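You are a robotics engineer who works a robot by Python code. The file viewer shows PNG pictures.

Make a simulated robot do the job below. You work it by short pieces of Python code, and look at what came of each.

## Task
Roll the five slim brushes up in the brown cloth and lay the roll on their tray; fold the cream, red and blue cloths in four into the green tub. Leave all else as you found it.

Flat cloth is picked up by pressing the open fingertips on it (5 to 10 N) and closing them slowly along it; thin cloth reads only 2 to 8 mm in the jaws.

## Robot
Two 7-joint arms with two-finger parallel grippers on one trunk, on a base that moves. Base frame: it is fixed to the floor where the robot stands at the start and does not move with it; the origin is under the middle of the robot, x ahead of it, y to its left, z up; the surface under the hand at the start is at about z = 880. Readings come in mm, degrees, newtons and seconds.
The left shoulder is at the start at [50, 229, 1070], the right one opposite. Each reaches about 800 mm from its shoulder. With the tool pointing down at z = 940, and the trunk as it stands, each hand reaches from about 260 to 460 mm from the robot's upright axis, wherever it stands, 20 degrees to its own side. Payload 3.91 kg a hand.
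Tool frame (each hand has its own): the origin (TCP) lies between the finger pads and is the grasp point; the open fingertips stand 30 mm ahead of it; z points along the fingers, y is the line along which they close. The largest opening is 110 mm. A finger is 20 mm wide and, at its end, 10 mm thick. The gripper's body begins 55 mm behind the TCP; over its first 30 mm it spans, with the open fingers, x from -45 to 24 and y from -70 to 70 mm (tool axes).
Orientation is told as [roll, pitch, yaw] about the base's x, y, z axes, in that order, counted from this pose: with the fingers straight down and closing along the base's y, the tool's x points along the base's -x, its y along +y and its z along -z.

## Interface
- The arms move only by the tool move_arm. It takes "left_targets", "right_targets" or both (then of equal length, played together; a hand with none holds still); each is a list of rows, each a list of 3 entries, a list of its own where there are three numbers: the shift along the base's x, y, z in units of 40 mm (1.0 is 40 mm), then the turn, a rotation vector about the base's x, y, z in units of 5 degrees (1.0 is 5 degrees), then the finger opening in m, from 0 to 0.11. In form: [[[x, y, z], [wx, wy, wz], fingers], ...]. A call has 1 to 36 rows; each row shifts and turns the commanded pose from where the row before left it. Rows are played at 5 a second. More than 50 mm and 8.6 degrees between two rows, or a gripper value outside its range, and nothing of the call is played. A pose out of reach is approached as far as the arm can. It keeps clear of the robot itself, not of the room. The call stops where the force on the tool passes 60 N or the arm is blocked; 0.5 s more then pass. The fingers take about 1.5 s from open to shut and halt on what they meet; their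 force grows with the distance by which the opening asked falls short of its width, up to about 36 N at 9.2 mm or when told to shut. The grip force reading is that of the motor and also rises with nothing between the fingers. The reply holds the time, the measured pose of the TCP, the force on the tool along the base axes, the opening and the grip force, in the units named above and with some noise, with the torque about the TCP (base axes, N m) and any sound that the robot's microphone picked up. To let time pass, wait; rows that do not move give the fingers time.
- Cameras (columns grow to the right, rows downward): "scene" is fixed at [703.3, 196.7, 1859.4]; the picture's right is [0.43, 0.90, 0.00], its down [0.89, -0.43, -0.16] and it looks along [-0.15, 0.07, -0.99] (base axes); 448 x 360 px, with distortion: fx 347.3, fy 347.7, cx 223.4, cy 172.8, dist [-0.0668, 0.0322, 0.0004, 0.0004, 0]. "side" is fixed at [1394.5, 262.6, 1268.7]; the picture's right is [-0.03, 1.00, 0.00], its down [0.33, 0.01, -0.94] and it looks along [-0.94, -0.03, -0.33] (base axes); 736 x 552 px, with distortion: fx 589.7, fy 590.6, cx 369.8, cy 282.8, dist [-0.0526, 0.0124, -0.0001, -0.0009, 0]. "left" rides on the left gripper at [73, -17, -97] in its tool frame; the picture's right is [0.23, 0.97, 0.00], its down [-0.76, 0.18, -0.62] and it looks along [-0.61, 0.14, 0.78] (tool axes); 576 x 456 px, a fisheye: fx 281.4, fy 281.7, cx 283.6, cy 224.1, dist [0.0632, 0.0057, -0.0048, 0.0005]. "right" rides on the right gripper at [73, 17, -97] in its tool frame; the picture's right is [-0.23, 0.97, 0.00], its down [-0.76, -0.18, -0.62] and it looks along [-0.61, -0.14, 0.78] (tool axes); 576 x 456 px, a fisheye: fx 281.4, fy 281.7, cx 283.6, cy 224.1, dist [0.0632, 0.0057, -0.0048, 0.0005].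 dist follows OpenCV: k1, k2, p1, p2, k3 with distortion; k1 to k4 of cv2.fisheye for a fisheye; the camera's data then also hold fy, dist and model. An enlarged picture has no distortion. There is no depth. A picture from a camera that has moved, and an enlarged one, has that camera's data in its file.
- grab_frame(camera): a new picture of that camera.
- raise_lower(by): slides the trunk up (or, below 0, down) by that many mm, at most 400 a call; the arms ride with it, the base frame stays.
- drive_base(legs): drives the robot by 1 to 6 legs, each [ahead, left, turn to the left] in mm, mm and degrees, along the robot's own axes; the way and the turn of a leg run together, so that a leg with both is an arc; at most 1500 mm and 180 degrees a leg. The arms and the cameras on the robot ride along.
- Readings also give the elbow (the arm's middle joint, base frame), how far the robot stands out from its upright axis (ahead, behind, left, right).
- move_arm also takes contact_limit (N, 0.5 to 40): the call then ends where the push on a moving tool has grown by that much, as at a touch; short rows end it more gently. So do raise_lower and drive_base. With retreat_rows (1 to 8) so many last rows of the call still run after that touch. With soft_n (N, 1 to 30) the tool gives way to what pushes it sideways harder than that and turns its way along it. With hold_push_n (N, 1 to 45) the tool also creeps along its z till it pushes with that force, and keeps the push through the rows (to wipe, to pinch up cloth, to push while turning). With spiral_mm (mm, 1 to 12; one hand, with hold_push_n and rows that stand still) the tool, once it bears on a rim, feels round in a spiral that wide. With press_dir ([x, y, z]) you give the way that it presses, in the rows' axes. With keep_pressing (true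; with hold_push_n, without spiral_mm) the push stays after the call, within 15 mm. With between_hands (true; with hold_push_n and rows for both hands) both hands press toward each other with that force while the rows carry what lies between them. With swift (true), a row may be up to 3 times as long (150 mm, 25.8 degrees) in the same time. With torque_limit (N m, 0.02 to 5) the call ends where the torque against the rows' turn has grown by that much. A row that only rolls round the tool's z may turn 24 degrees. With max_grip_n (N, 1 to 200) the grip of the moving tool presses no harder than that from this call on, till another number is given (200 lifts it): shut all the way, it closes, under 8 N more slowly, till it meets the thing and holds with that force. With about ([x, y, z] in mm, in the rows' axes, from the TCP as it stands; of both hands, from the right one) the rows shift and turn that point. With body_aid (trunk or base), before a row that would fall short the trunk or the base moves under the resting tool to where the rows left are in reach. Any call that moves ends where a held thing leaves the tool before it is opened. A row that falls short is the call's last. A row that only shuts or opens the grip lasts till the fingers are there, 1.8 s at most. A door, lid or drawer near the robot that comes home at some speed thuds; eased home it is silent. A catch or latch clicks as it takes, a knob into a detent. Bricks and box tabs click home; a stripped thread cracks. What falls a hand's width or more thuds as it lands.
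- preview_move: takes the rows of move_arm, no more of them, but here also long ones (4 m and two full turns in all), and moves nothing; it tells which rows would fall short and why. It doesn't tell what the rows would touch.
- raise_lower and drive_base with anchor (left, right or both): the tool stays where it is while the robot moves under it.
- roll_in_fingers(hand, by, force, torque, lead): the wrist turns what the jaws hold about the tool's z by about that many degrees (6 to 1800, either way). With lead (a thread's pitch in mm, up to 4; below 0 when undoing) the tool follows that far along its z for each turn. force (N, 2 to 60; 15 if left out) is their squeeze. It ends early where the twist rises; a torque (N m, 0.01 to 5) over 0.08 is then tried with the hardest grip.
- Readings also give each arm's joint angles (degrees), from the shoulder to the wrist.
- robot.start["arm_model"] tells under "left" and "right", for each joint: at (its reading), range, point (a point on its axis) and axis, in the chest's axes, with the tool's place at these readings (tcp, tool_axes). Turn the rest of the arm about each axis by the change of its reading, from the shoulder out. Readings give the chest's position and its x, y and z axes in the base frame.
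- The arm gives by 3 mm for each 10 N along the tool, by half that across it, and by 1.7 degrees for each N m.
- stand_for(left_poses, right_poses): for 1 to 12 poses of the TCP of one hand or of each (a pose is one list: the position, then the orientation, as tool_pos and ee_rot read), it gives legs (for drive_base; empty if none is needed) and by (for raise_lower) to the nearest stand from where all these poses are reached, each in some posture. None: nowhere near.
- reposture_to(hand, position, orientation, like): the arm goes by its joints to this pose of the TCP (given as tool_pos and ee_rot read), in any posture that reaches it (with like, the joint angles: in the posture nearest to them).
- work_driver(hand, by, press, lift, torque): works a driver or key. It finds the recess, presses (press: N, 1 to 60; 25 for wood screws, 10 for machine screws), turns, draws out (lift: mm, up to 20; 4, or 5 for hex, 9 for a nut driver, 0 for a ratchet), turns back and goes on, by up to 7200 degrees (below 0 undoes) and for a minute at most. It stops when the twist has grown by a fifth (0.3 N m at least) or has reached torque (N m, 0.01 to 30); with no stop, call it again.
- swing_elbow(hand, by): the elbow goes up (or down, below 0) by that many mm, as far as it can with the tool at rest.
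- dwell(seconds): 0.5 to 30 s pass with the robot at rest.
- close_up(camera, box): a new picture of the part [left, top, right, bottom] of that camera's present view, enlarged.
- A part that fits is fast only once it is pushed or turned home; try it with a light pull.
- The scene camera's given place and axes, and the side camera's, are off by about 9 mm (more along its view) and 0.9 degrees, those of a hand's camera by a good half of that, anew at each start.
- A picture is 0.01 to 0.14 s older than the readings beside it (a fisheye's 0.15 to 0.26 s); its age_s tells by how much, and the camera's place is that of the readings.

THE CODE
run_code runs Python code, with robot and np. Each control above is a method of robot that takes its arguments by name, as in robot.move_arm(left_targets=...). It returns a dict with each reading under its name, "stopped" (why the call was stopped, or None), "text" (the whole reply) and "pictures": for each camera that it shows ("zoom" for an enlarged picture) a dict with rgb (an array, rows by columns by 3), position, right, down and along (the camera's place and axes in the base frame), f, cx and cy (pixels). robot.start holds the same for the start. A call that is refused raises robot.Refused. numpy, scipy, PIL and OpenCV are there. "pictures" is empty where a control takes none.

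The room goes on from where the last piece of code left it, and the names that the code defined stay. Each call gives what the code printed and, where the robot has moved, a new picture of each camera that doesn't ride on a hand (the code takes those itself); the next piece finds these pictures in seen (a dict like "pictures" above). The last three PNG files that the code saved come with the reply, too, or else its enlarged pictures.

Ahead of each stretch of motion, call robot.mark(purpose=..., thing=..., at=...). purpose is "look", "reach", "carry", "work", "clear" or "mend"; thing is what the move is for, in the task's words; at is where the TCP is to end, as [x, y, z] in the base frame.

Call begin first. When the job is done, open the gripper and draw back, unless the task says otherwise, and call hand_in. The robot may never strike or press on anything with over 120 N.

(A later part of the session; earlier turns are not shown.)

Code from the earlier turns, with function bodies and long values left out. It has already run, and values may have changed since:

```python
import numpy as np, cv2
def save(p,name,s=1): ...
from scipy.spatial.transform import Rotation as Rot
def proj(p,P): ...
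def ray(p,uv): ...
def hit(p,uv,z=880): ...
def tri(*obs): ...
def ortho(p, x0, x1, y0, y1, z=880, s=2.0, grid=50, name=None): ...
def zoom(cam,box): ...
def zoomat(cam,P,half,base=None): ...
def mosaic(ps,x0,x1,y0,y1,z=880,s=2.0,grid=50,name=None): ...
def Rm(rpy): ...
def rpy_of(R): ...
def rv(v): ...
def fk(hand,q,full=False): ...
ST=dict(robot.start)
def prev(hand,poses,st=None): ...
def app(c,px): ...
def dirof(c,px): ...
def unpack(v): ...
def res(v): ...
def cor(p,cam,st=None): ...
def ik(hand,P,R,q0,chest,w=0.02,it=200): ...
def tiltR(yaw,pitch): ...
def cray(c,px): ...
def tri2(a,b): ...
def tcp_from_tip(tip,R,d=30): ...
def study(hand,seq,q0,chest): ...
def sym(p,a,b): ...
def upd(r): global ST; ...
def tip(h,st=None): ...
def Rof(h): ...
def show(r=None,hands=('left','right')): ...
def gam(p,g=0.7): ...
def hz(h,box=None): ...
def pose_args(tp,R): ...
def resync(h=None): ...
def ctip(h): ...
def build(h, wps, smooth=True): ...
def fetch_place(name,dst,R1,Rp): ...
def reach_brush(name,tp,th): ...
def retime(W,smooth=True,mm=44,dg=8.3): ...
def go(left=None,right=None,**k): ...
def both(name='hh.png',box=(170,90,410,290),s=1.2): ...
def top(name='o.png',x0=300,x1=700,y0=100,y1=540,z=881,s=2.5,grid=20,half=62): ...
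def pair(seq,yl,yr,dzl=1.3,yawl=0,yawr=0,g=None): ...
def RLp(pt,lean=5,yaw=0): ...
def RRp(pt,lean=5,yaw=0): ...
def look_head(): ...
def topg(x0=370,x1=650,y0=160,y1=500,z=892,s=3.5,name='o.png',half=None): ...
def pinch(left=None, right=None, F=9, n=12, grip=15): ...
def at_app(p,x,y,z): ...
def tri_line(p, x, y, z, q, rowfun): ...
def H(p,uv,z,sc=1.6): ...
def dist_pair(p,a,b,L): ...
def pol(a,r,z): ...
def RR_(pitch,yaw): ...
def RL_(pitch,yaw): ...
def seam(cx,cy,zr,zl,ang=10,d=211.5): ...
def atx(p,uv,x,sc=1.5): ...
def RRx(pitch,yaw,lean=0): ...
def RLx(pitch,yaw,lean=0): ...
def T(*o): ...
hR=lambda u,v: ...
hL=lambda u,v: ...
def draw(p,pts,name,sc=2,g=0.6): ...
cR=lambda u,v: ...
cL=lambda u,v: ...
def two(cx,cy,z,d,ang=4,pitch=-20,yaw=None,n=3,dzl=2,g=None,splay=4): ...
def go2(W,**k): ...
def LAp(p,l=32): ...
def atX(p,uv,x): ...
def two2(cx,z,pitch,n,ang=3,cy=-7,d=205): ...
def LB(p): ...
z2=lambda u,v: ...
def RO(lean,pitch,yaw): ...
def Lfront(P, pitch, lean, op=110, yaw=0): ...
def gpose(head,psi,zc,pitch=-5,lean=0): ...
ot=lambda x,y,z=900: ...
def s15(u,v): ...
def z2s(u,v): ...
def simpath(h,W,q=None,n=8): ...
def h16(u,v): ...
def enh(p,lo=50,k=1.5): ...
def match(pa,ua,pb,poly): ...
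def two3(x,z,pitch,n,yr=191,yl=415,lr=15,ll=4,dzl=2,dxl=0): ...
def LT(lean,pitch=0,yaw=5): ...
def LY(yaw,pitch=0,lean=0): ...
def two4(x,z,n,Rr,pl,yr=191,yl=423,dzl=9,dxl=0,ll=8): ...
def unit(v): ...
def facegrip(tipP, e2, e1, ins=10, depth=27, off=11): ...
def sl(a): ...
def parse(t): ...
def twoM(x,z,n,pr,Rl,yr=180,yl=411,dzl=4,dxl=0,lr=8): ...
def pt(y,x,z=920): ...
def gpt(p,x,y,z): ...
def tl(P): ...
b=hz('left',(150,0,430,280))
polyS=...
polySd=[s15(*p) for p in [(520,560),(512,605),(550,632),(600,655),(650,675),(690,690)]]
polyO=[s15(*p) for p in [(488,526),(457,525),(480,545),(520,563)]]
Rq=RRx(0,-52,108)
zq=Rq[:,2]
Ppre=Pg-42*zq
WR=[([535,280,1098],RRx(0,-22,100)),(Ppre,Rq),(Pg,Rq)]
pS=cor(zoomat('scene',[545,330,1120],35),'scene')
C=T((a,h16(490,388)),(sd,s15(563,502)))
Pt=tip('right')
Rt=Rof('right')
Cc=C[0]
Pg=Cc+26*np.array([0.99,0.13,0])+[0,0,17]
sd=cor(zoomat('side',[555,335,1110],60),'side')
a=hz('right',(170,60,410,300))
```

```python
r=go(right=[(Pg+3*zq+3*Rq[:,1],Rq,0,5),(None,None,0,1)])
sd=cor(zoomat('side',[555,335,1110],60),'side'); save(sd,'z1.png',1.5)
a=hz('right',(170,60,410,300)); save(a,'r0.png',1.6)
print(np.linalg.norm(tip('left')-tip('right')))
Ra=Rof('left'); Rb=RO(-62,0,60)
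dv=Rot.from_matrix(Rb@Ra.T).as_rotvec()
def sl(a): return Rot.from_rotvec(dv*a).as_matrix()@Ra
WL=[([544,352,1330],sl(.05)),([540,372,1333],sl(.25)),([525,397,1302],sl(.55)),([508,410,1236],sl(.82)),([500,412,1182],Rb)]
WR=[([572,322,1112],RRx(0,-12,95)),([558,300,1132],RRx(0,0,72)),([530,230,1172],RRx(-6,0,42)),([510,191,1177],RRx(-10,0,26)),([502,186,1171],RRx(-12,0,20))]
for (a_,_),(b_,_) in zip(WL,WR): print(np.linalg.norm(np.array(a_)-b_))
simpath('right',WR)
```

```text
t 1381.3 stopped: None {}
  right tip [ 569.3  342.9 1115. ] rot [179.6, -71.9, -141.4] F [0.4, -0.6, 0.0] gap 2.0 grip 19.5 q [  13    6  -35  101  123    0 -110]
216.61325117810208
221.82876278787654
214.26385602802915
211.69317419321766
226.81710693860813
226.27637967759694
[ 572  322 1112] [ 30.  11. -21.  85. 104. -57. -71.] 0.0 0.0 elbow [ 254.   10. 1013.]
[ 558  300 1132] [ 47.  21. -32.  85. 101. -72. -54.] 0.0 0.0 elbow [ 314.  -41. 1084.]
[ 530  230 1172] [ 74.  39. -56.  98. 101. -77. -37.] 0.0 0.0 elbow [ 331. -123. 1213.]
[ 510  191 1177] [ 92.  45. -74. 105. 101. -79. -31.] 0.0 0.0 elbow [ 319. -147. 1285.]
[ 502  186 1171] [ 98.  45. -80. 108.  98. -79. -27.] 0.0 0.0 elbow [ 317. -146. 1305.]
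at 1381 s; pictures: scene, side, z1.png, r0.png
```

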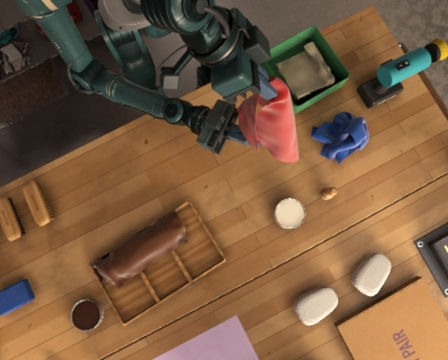

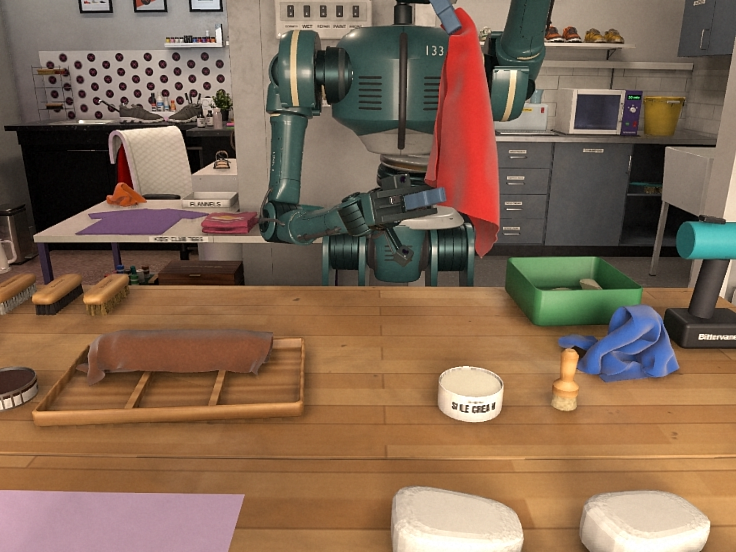

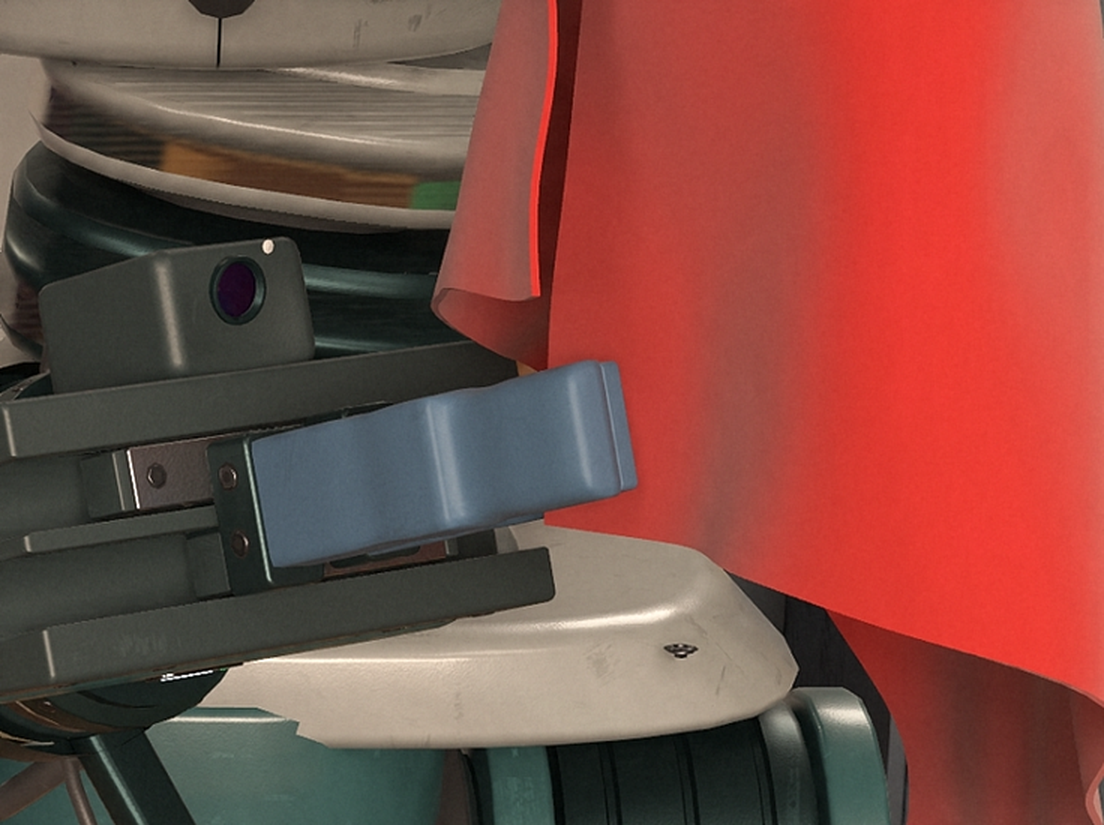

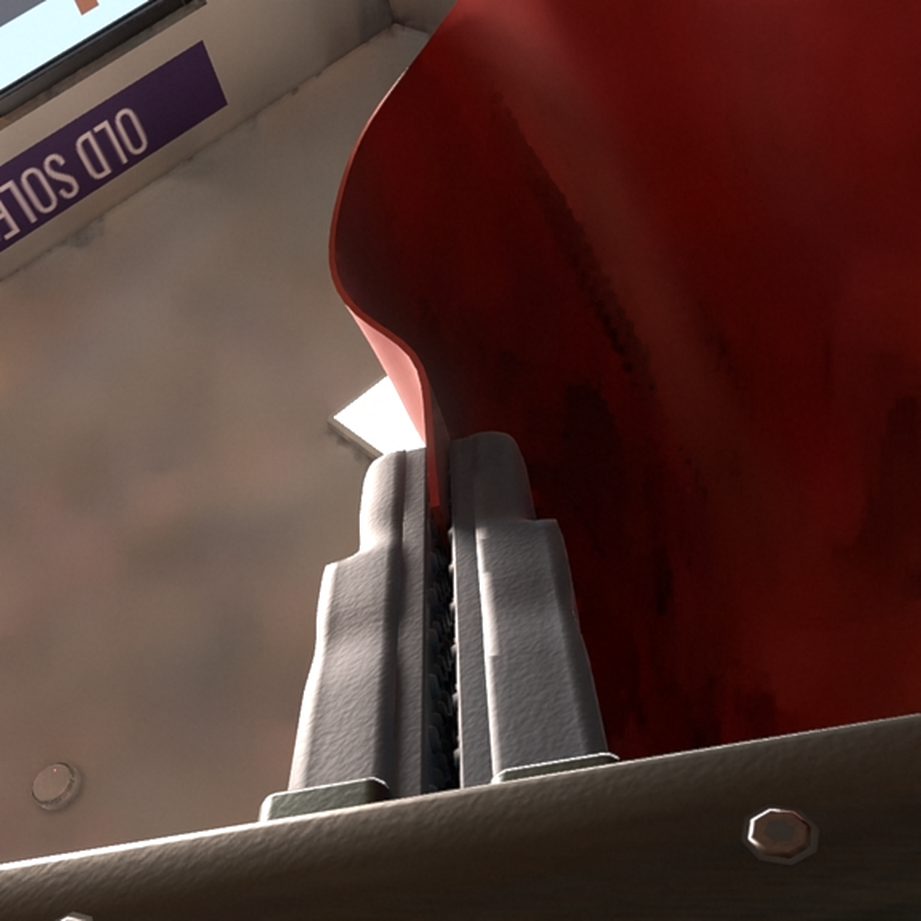

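```python
WL=[([544,352,1328],sl(.04)),([540,372,1328],sl(.22)),([525,397,1300],sl(.55)),([508,410,1234],sl(.82)),([500,412,1178],Rb)]
WR=[([620,335,1126],RRx(0,-20,100)),([615,290,1142],RRx(0,0,76)),([552,226,1175],RRx(-6,0,44)),([512,192,1177],RRx(-10,0,27)),([502,187,1171],RRx(-12,0,20))]
print([round(float(np.linalg.norm(np.array(a_)-b_))) for (a_,_),(b_,_) in zip(WL,WR)])
simpath('right',WR)
robot.mark(purpose='work',thing='red cloth',at=[496,177,1199])
r=go(left=[(P,R,0,5) for P,R in WL],right=[(P,R,0,5) for P,R in WR])
robot.dwell(seconds=1.0)
sd=cor(zoomat('side',[502,300,1060],150),'side'); save(sd,'z1.png',1.5)
pS=cor(zoomat('scene',[502,300,1100],90),'scene'); save(pS,'o.png',2)
a,b=both()
```

```text
[216, 217, 214, 225, 225]
[ 620  335 1126] [ 33.   5. -21.  78. 105. -49. -76.] 0.0 0.0 elbow [ 268.   38. 1020.]
[ 615  290 1142] [ 54.  15. -29.  66. 103. -77. -65.] 0.0 0.0 elbow [ 341.  -11. 1107.]
[ 552  226 1175] [ 73.  37. -54.  92. 101. -78. -42.] 0.0 0.0 elbow [ 336. -115. 1208.]
[ 512  192 1177] [ 91.  45. -73. 104. 101. -79. -32.] 0.0 0.0 elbow [ 319. -147. 1281.]
[ 502  187 1171] [ 98.  45. -80. 108.  98. -79. -27.] 0.0 0.0 elbow [ 318. -145. 1305.]
t 1386.7 stopped: None {}
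  left tip [ 499.9  413.1 1178. ] rot [-43.5, 50.0, 39.1] F [-2.3, 1.6, 0.5] gap 1.9 grip 35.6 q [ 89  62 -88 100 145 -57  82]
  right tip [ 502.1  187.3 1170.6] rot [-12.8, -19.8, 94.5] F [0.0, 0.4, -0.2] gap 2.0 grip 19.8 q [ 99  45 -83 108  99 -77 -28]
at 1389 s; pictures: scene, side, z1.png, o.png, hh.png
```

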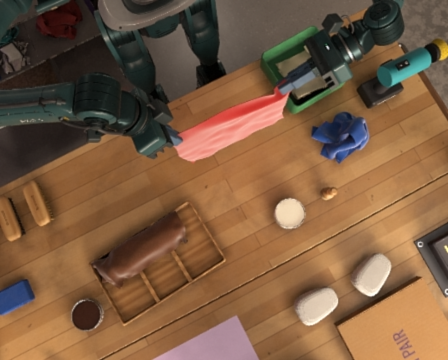

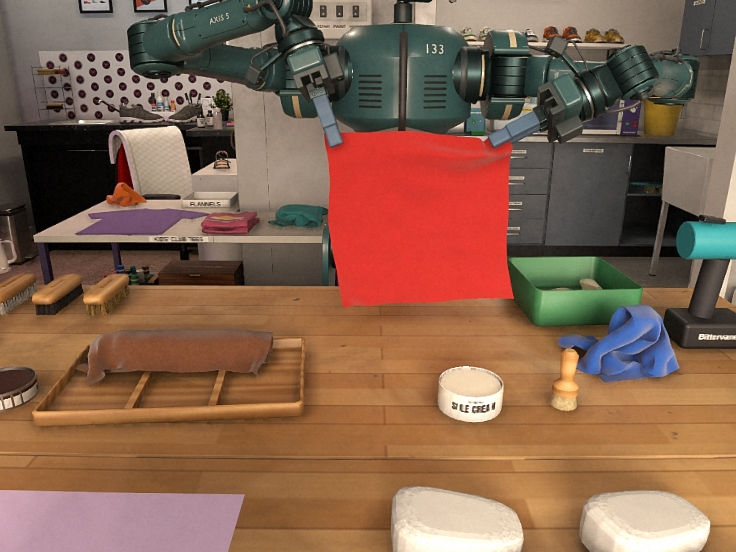

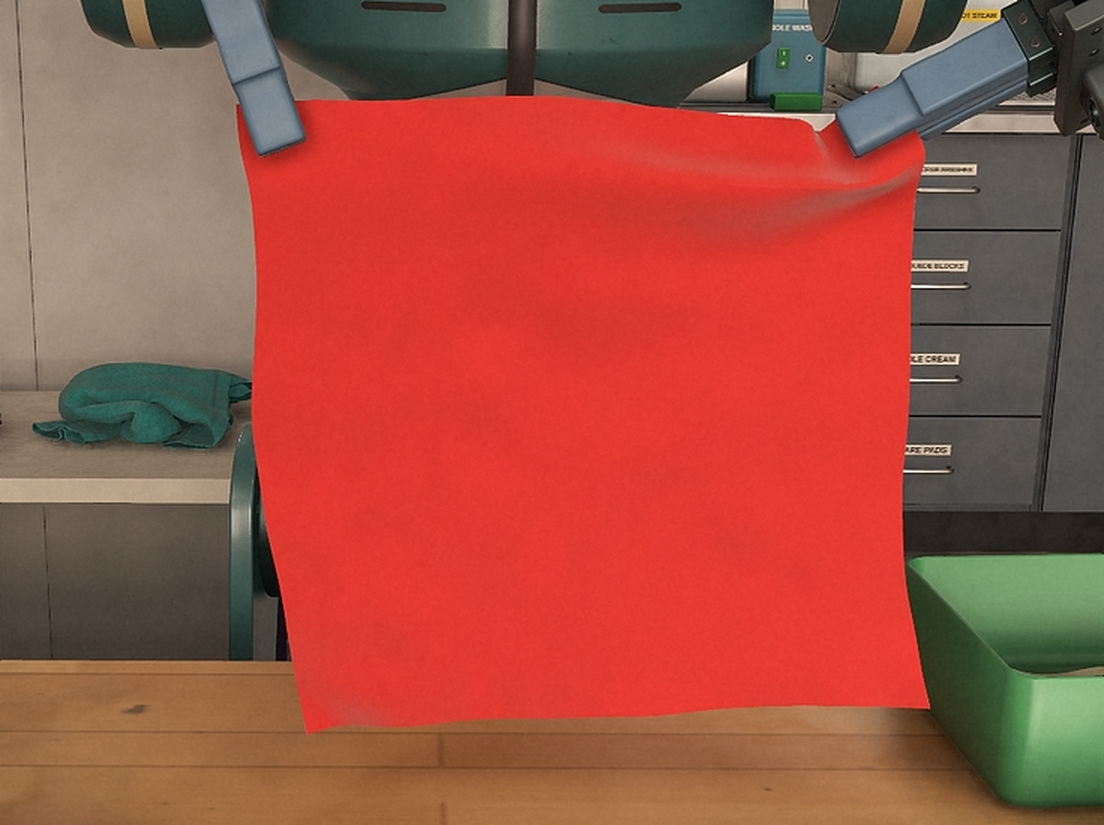

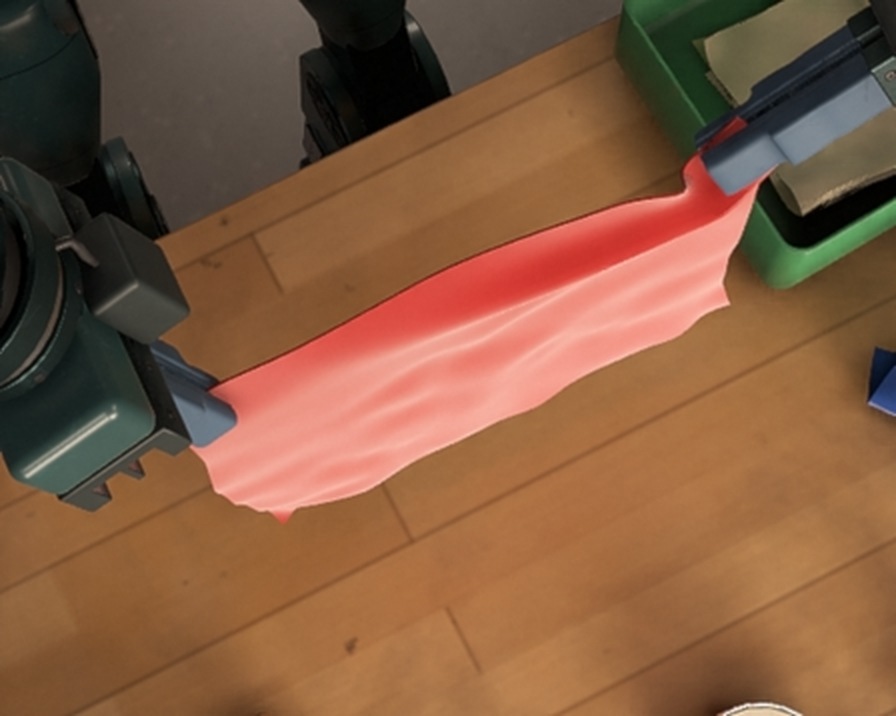

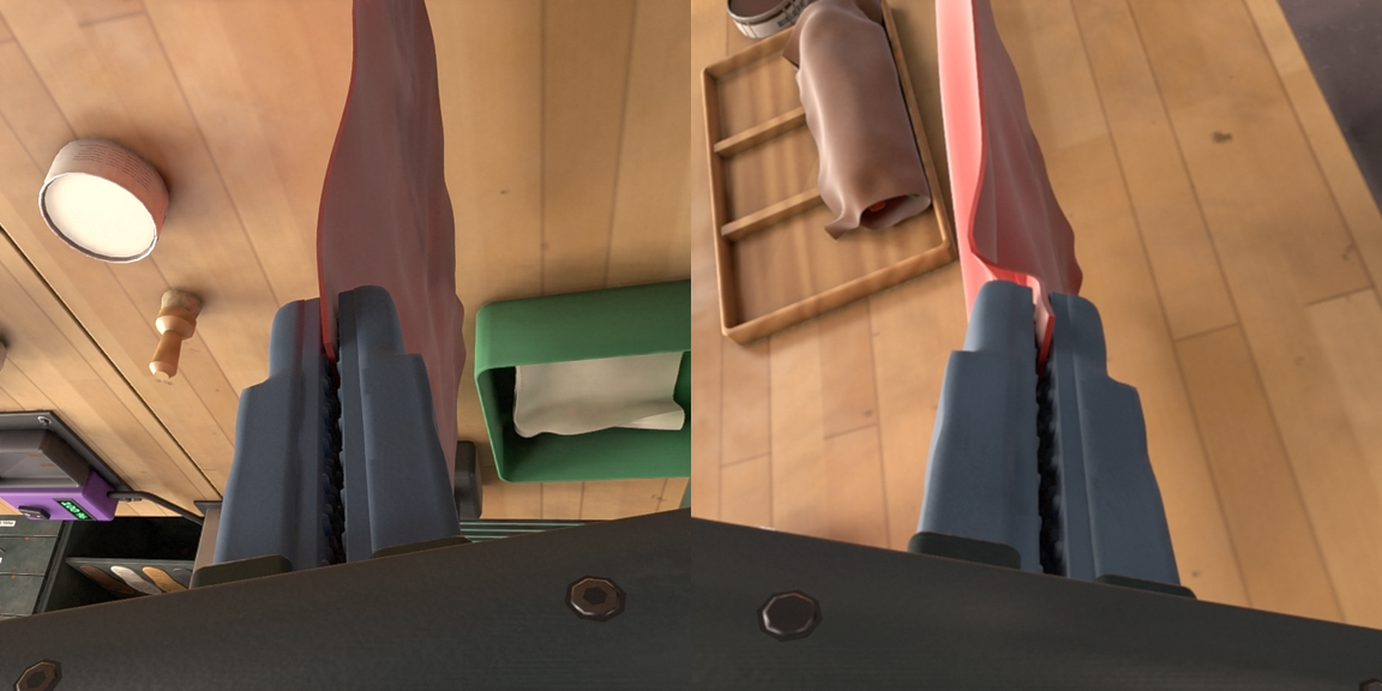

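```python
print('BR',T((sd,s15(307,733)),(pS,z2s(284,522))))
print('BL',T((sd,s15(929,708)),(pS,z2s(729,304))))
for uv in [(237,104),(297,101),(520,97),(810,122),(835,120),(922,135),(283,148),(848,137)]: print(uv,np.round(atX(sd,s15(*uv),502)))
```

```text
BR (array([501.4, 192.5, 915.3]), [0.5, 0.5])
BL (array([499.1, 467.9, 931.2]), [0.2, 0.2])
(237, 104) [ 502.  167. 1190.]
(297, 101) [ 502.  191. 1191.]
(520, 97) [ 502.  281. 1193.]
(810, 122) [ 502.  398. 1184.]
(835, 120) [ 502.  408. 1185.]
(922, 135) [ 502.  444. 1180.]
(283, 148) [ 502.  185. 1172.]
(848, 137) [ 502.  414. 1179.]
at 1389 s; pictures: none, as the robot has not moved
```

```python
k=dict(yr=182,yl=412,lr=18)
W=[twoM(503,1166,4,-12,RO(-62,0,60),dzl=-7,**k),twoM(537,1123,5,-11,RO(-60,0,60),dzl=-7,**k),twoM(598,1066,5,-9,RO(-57,0,58),dzl=-7,**k),twoM(644,1022,4,-7,RO(-54,0,56),dzl=-7,**k),twoM(663,1001,3,-6,RO(-53,0,55),dzl=-7,**k)]
robot.mark(purpose='work',thing='red cloth',at=[660,173,1030])
r=go2(W)
pS=topg(440,720,120,480,881,2.6)
sd=cor(zoomat('side',[620,300,930],170),'side'); save(sd,'z1.png',1.5)
```

```text
t 1393.7 stopped: None {}
  left tip [661.8 411.9 993.9] rot [-37.3, 41.1, 40.8] F [-2.2, -0.6, 0.6] gap 1.9 grip 36.2 q [ 74  22 -85  32 138 -75  50]
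  right tip [ 662.5  183.4 1000.7] rot [-6.6, -18.1, 91.9] F [-0.1, 2.7, -0.5] gap 2.0 grip 20.3 q [ 83  21 -88  55  97 -70 -60]
at 1394 s; pictures: scene, side, o.png, z1.png
```

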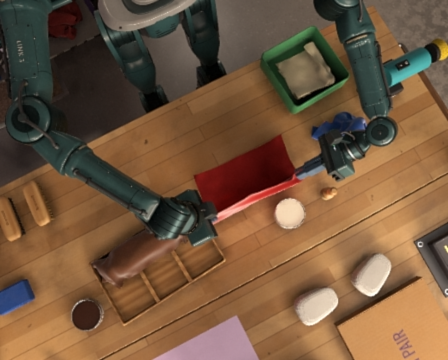

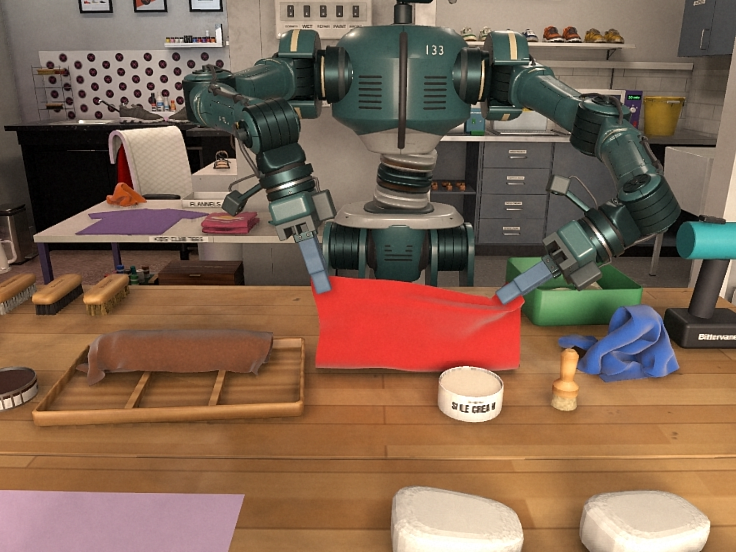

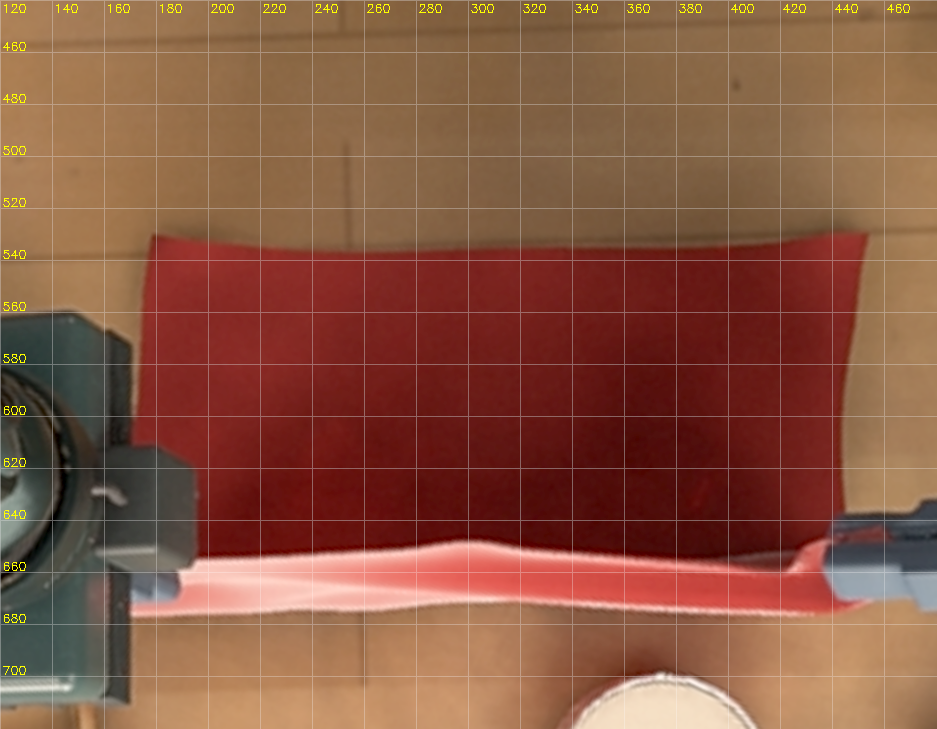

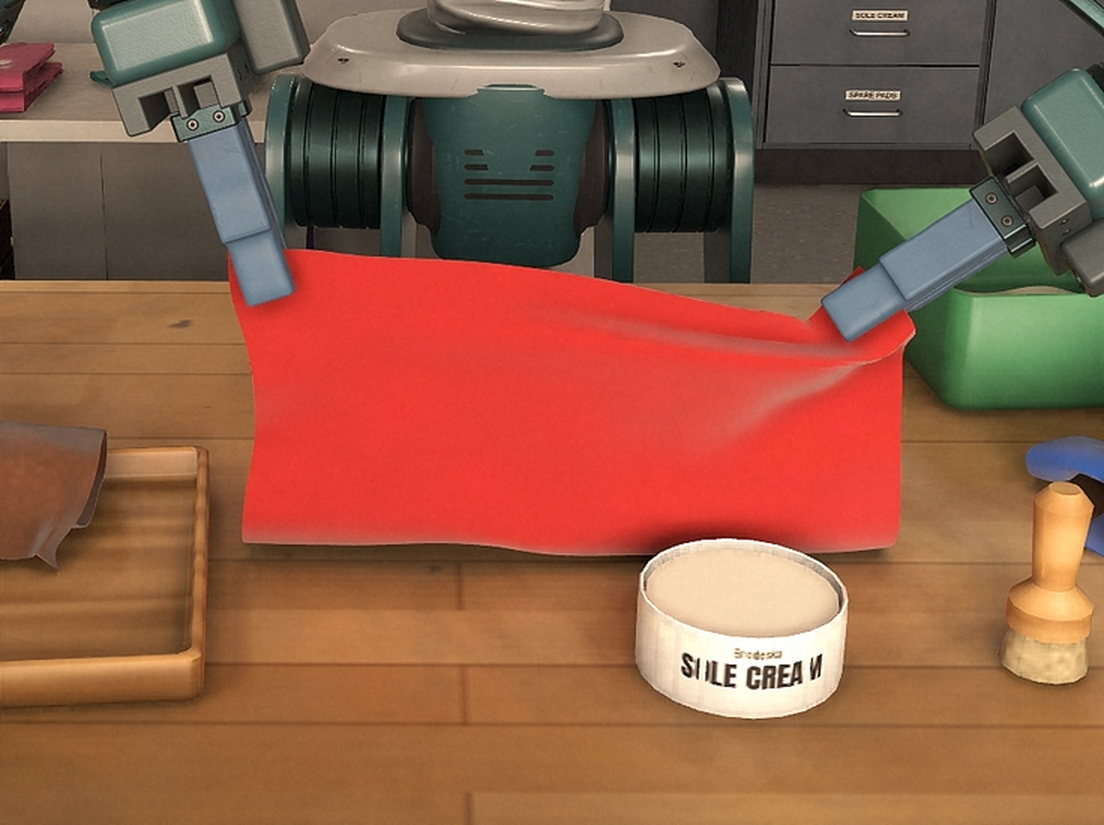

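```python
W=[twoM(674,984,2,-7,RO(-51,0,53),yr=184,yl=412,dzl=-7,lr=18),
   twoM(640,975,3,-14,RO(-46,0,38),yr=188,yl=416,dzl=-6,dxl=-3,lr=18),
   twoM(598,947,4,-24,RO(-38,0,18),yr=193,yl=421,dzl=-4,dxl=-6,lr=17),
   twoM(567,915,4,-32,RO(-31,0,3),yr=197,yl=425,dzl=-2,dxl=-8,lr=16),
   twoM(554,901,3,-36,RO(-28,1,-4),yr=198,yl=426,dzl=-1,dxl=-9,lr=16)]
robot.mark(purpose='work',thing='red cloth',at=[537,190,924])
r=go2(W)
pS=topg(440,720,140,500,885,2.6)
sd=cor(zoomat('side',[590,315,900],140),'side'); save(sd,'z1.png',1.5)
a,b=both()
```

```text
t 1397.4 stopped: None {}
  left tip [544.6 426.4 900. ] rot [-28.3, -1.0, -4.0] F [-1.7, 2.0, 0.1] gap 1.9 grip 36.0 q [  76   40 -101   79  110  -53   24]
  right tip [554.2 198.9 901.2] rot [-37.0, -13.2, 99.6] F [0.1, -0.3, -0.4] gap 2.0 grip 19.6 q [ 67  39 -99 104  30 -48  -6]
at 1397 s; pictures: scene, side, o.png, z1.png, hh.png
```

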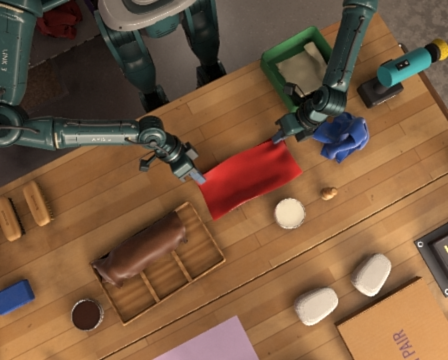

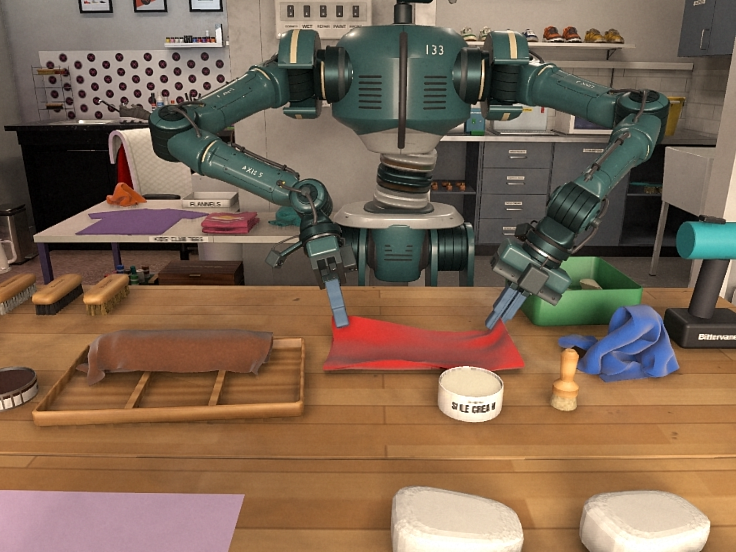

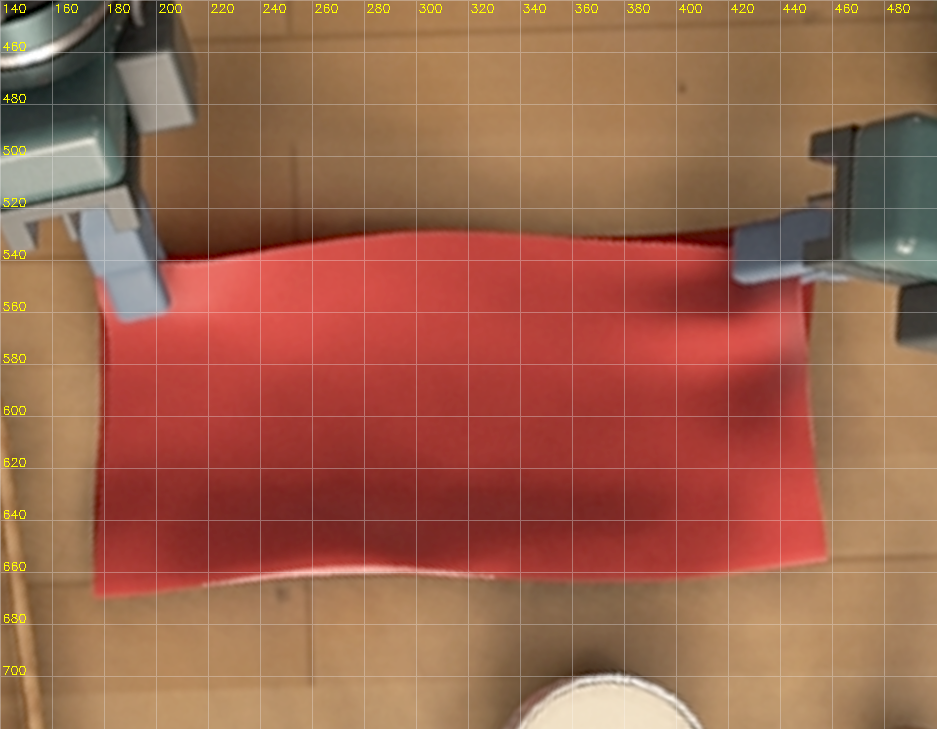

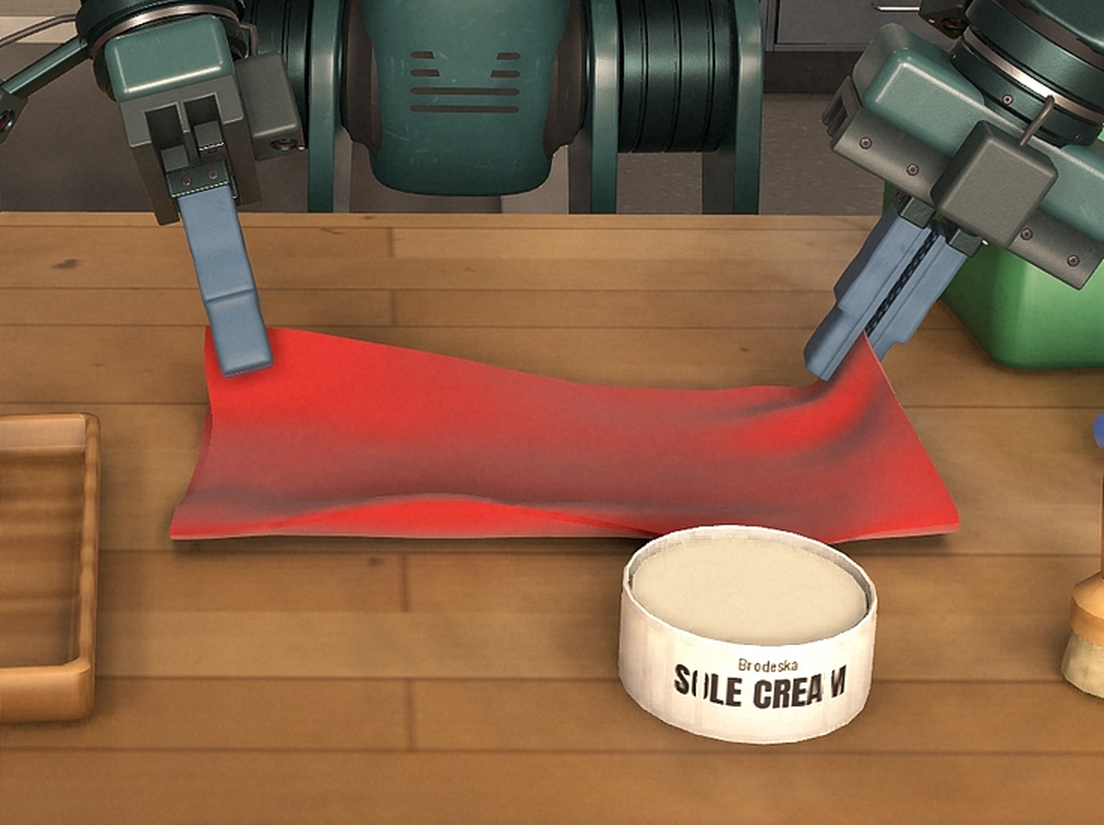

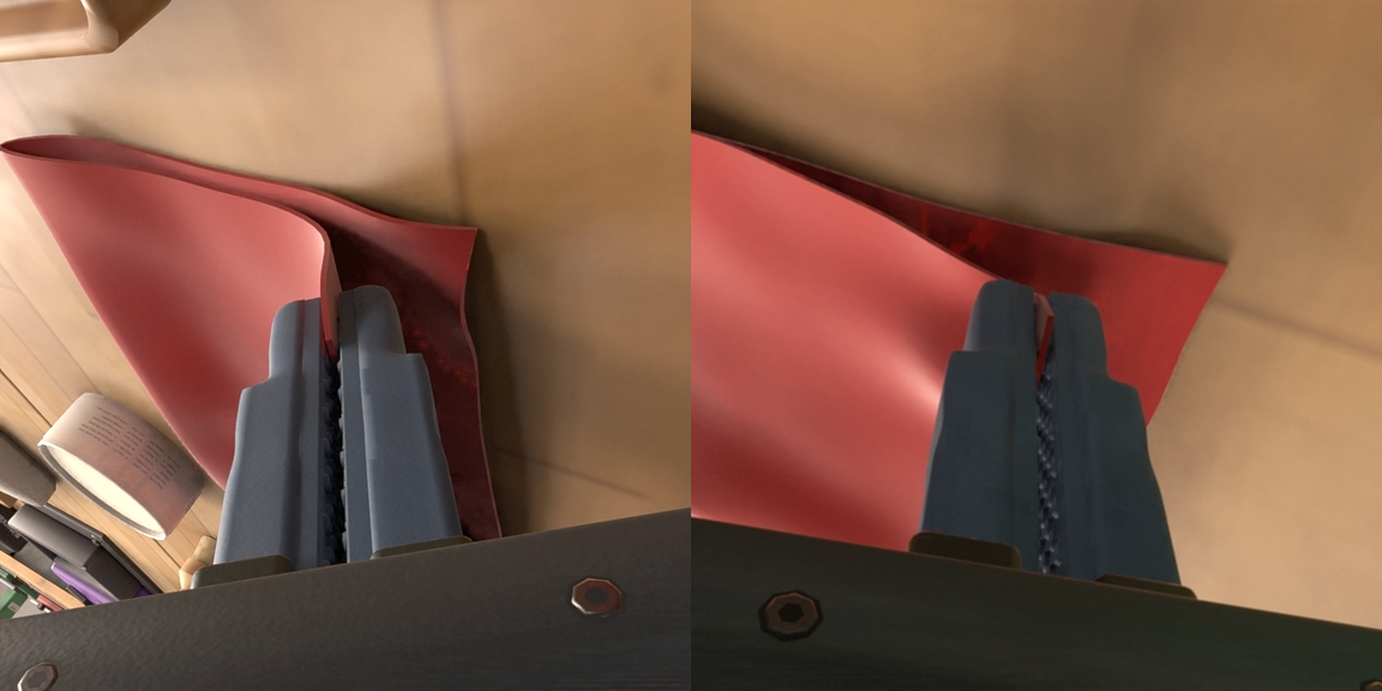

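```python
robot.mark(purpose='clear',thing='red cloth',at=[460,90,1068])
r=go(right=[(None,None,14,2),([521,194,908],RRx(-38,0,16),14,3),([498,170,960],RRx(-28,0,12),22,3),([466,90,1039],RRx(-12,0,5),30,5)],
     left=[(None,None,14,2),([545,452,917],RO(-30,1,-4),14,3),([548,440,968],RO(-20,0,-2),35,3),([540,370,990],RR_(-7,0),66,5)])
pS=topg(440,720,140,500,885,2.6)
sd=cor(zoomat('side',[590,315,900],140),'side'); save(sd,'z1.png',1.5)
a=hz('left'); save(a,'l0.png',1.6)
```

```text
t 1401.5 stopped: None {}
  left tip [539.7 371.7 990.4] rot [-0.1, -7.0, 0.2] F [-0.7, 1.6, 0.1] gap 66.0 grip 0.0 q [  97   24 -110   91   89  -69   68]
  right tip [ 466.    90.7 1039.6] rot [-12.2, -4.9, 91.2] F [-0.3, 0.2, -0.7] gap 31.1 grip 0.0 q [ 90  57 -93 121  79 -77 -25]
at 1402 s; pictures: scene, side, o.png, z1.png, l0.png
```

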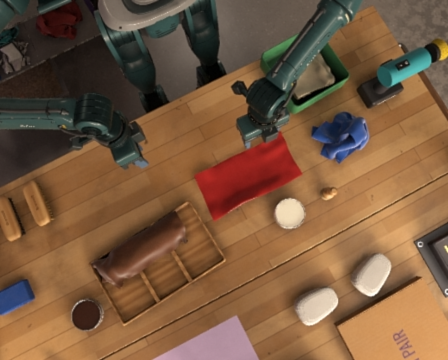

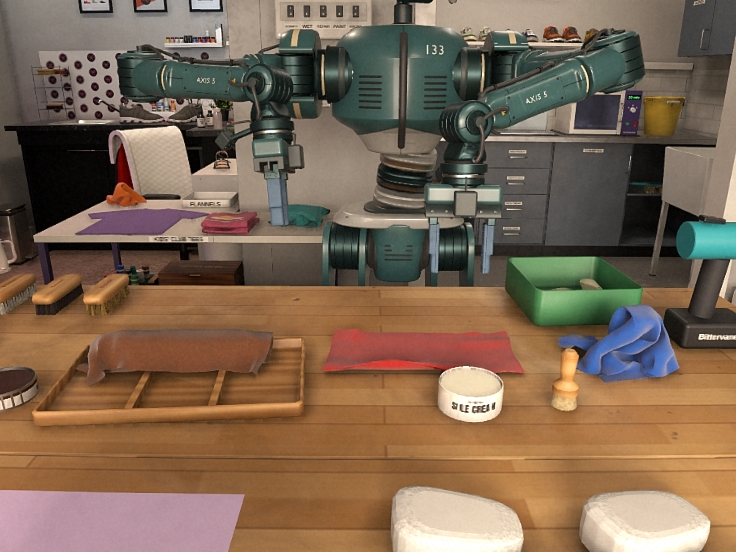

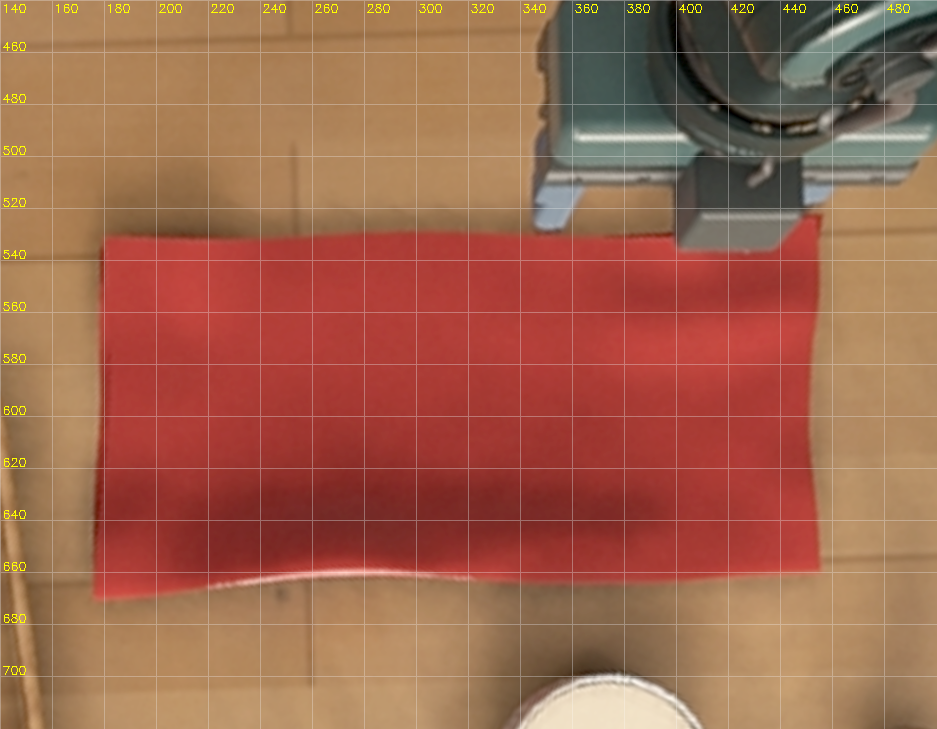

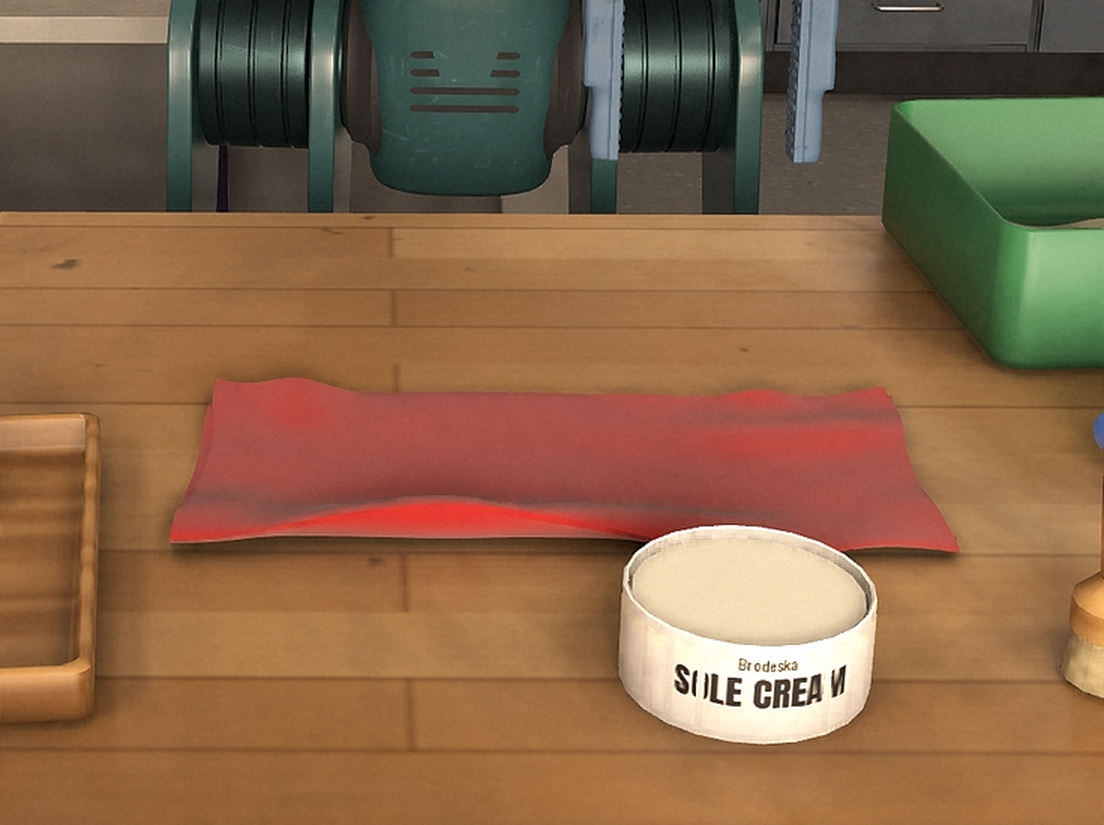

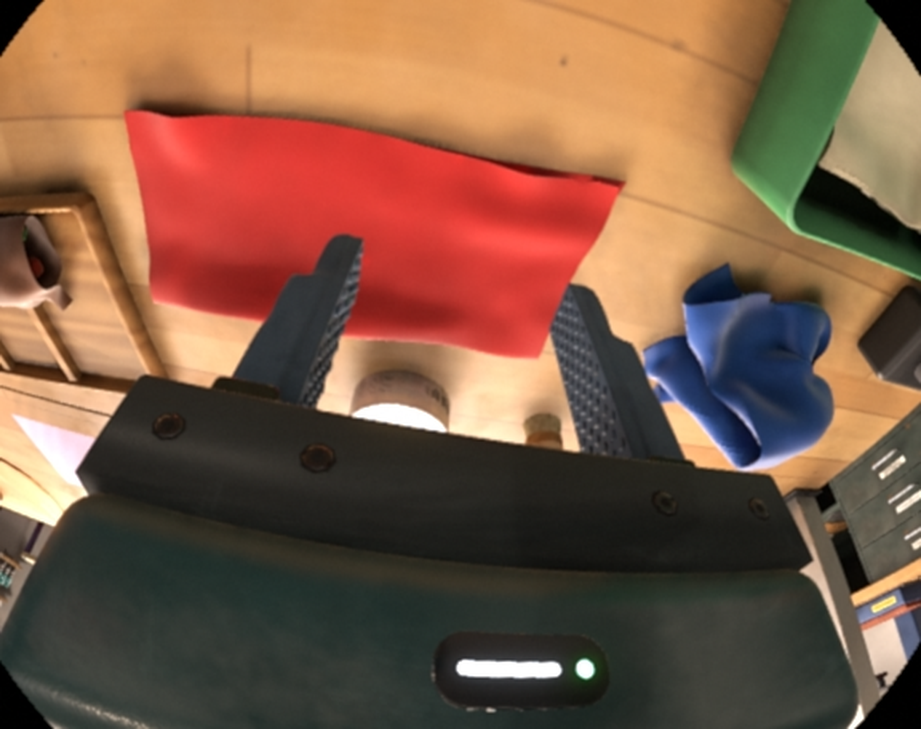

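```python
simpath('left',[([640,322,935],RR_(-6,1.5)),([652,316,885],RR_(-5,1.5))])
robot.mark(purpose='reach',thing='red cloth',at=[649,316,915])
r=go(left=[([636,324,938],RR_(-6,1.5),84,5),([652,316.5,890],RR_(-5,1.5),84,4)])
robot.mark(purpose='work',thing='red cloth',at=[649,316,913])
r=go(left=[(None,None,84,3)],hold_push_n=7,press_dir=[0,0,-1],check=False)
pS=topg(460,740,140,500,885,2.6)
sd=cor(zoomat('side',[620,315,900],110),'side'); save(sd,'z1.png',1.5)
```

```text
[640 322 935] [ 75.   2. -85.  45.  72. -79.  45.] 0.0 0.0 elbow [ 387.  510. 1196.]
[652 316 885] [ 70.  -9. -77.  22.  65. -74.  33.] 0.0 0.0 elbow [ 373.  449. 1175.]
t 1403.8 stopped: None {}
  left tip [651.5 317.5 889.6] rot [-0.2, -5.0, 1.5] F [-0.7, 1.5, 0.5] gap 84.0 grip 0.0 q [  77   -7 -105   26   93  -68   36]
t 1404.8 stopped: None {}
  left tip [651.7 317.6 885. ] rot [0.0, -5.1, 1.6] F [-1.8, 2.9, 7.5] gap 84.0 grip 0.1 q [  76   -8 -104   23   93  -68   35]
at 1405 s; pictures: scene, side, o.png, z1.png
```

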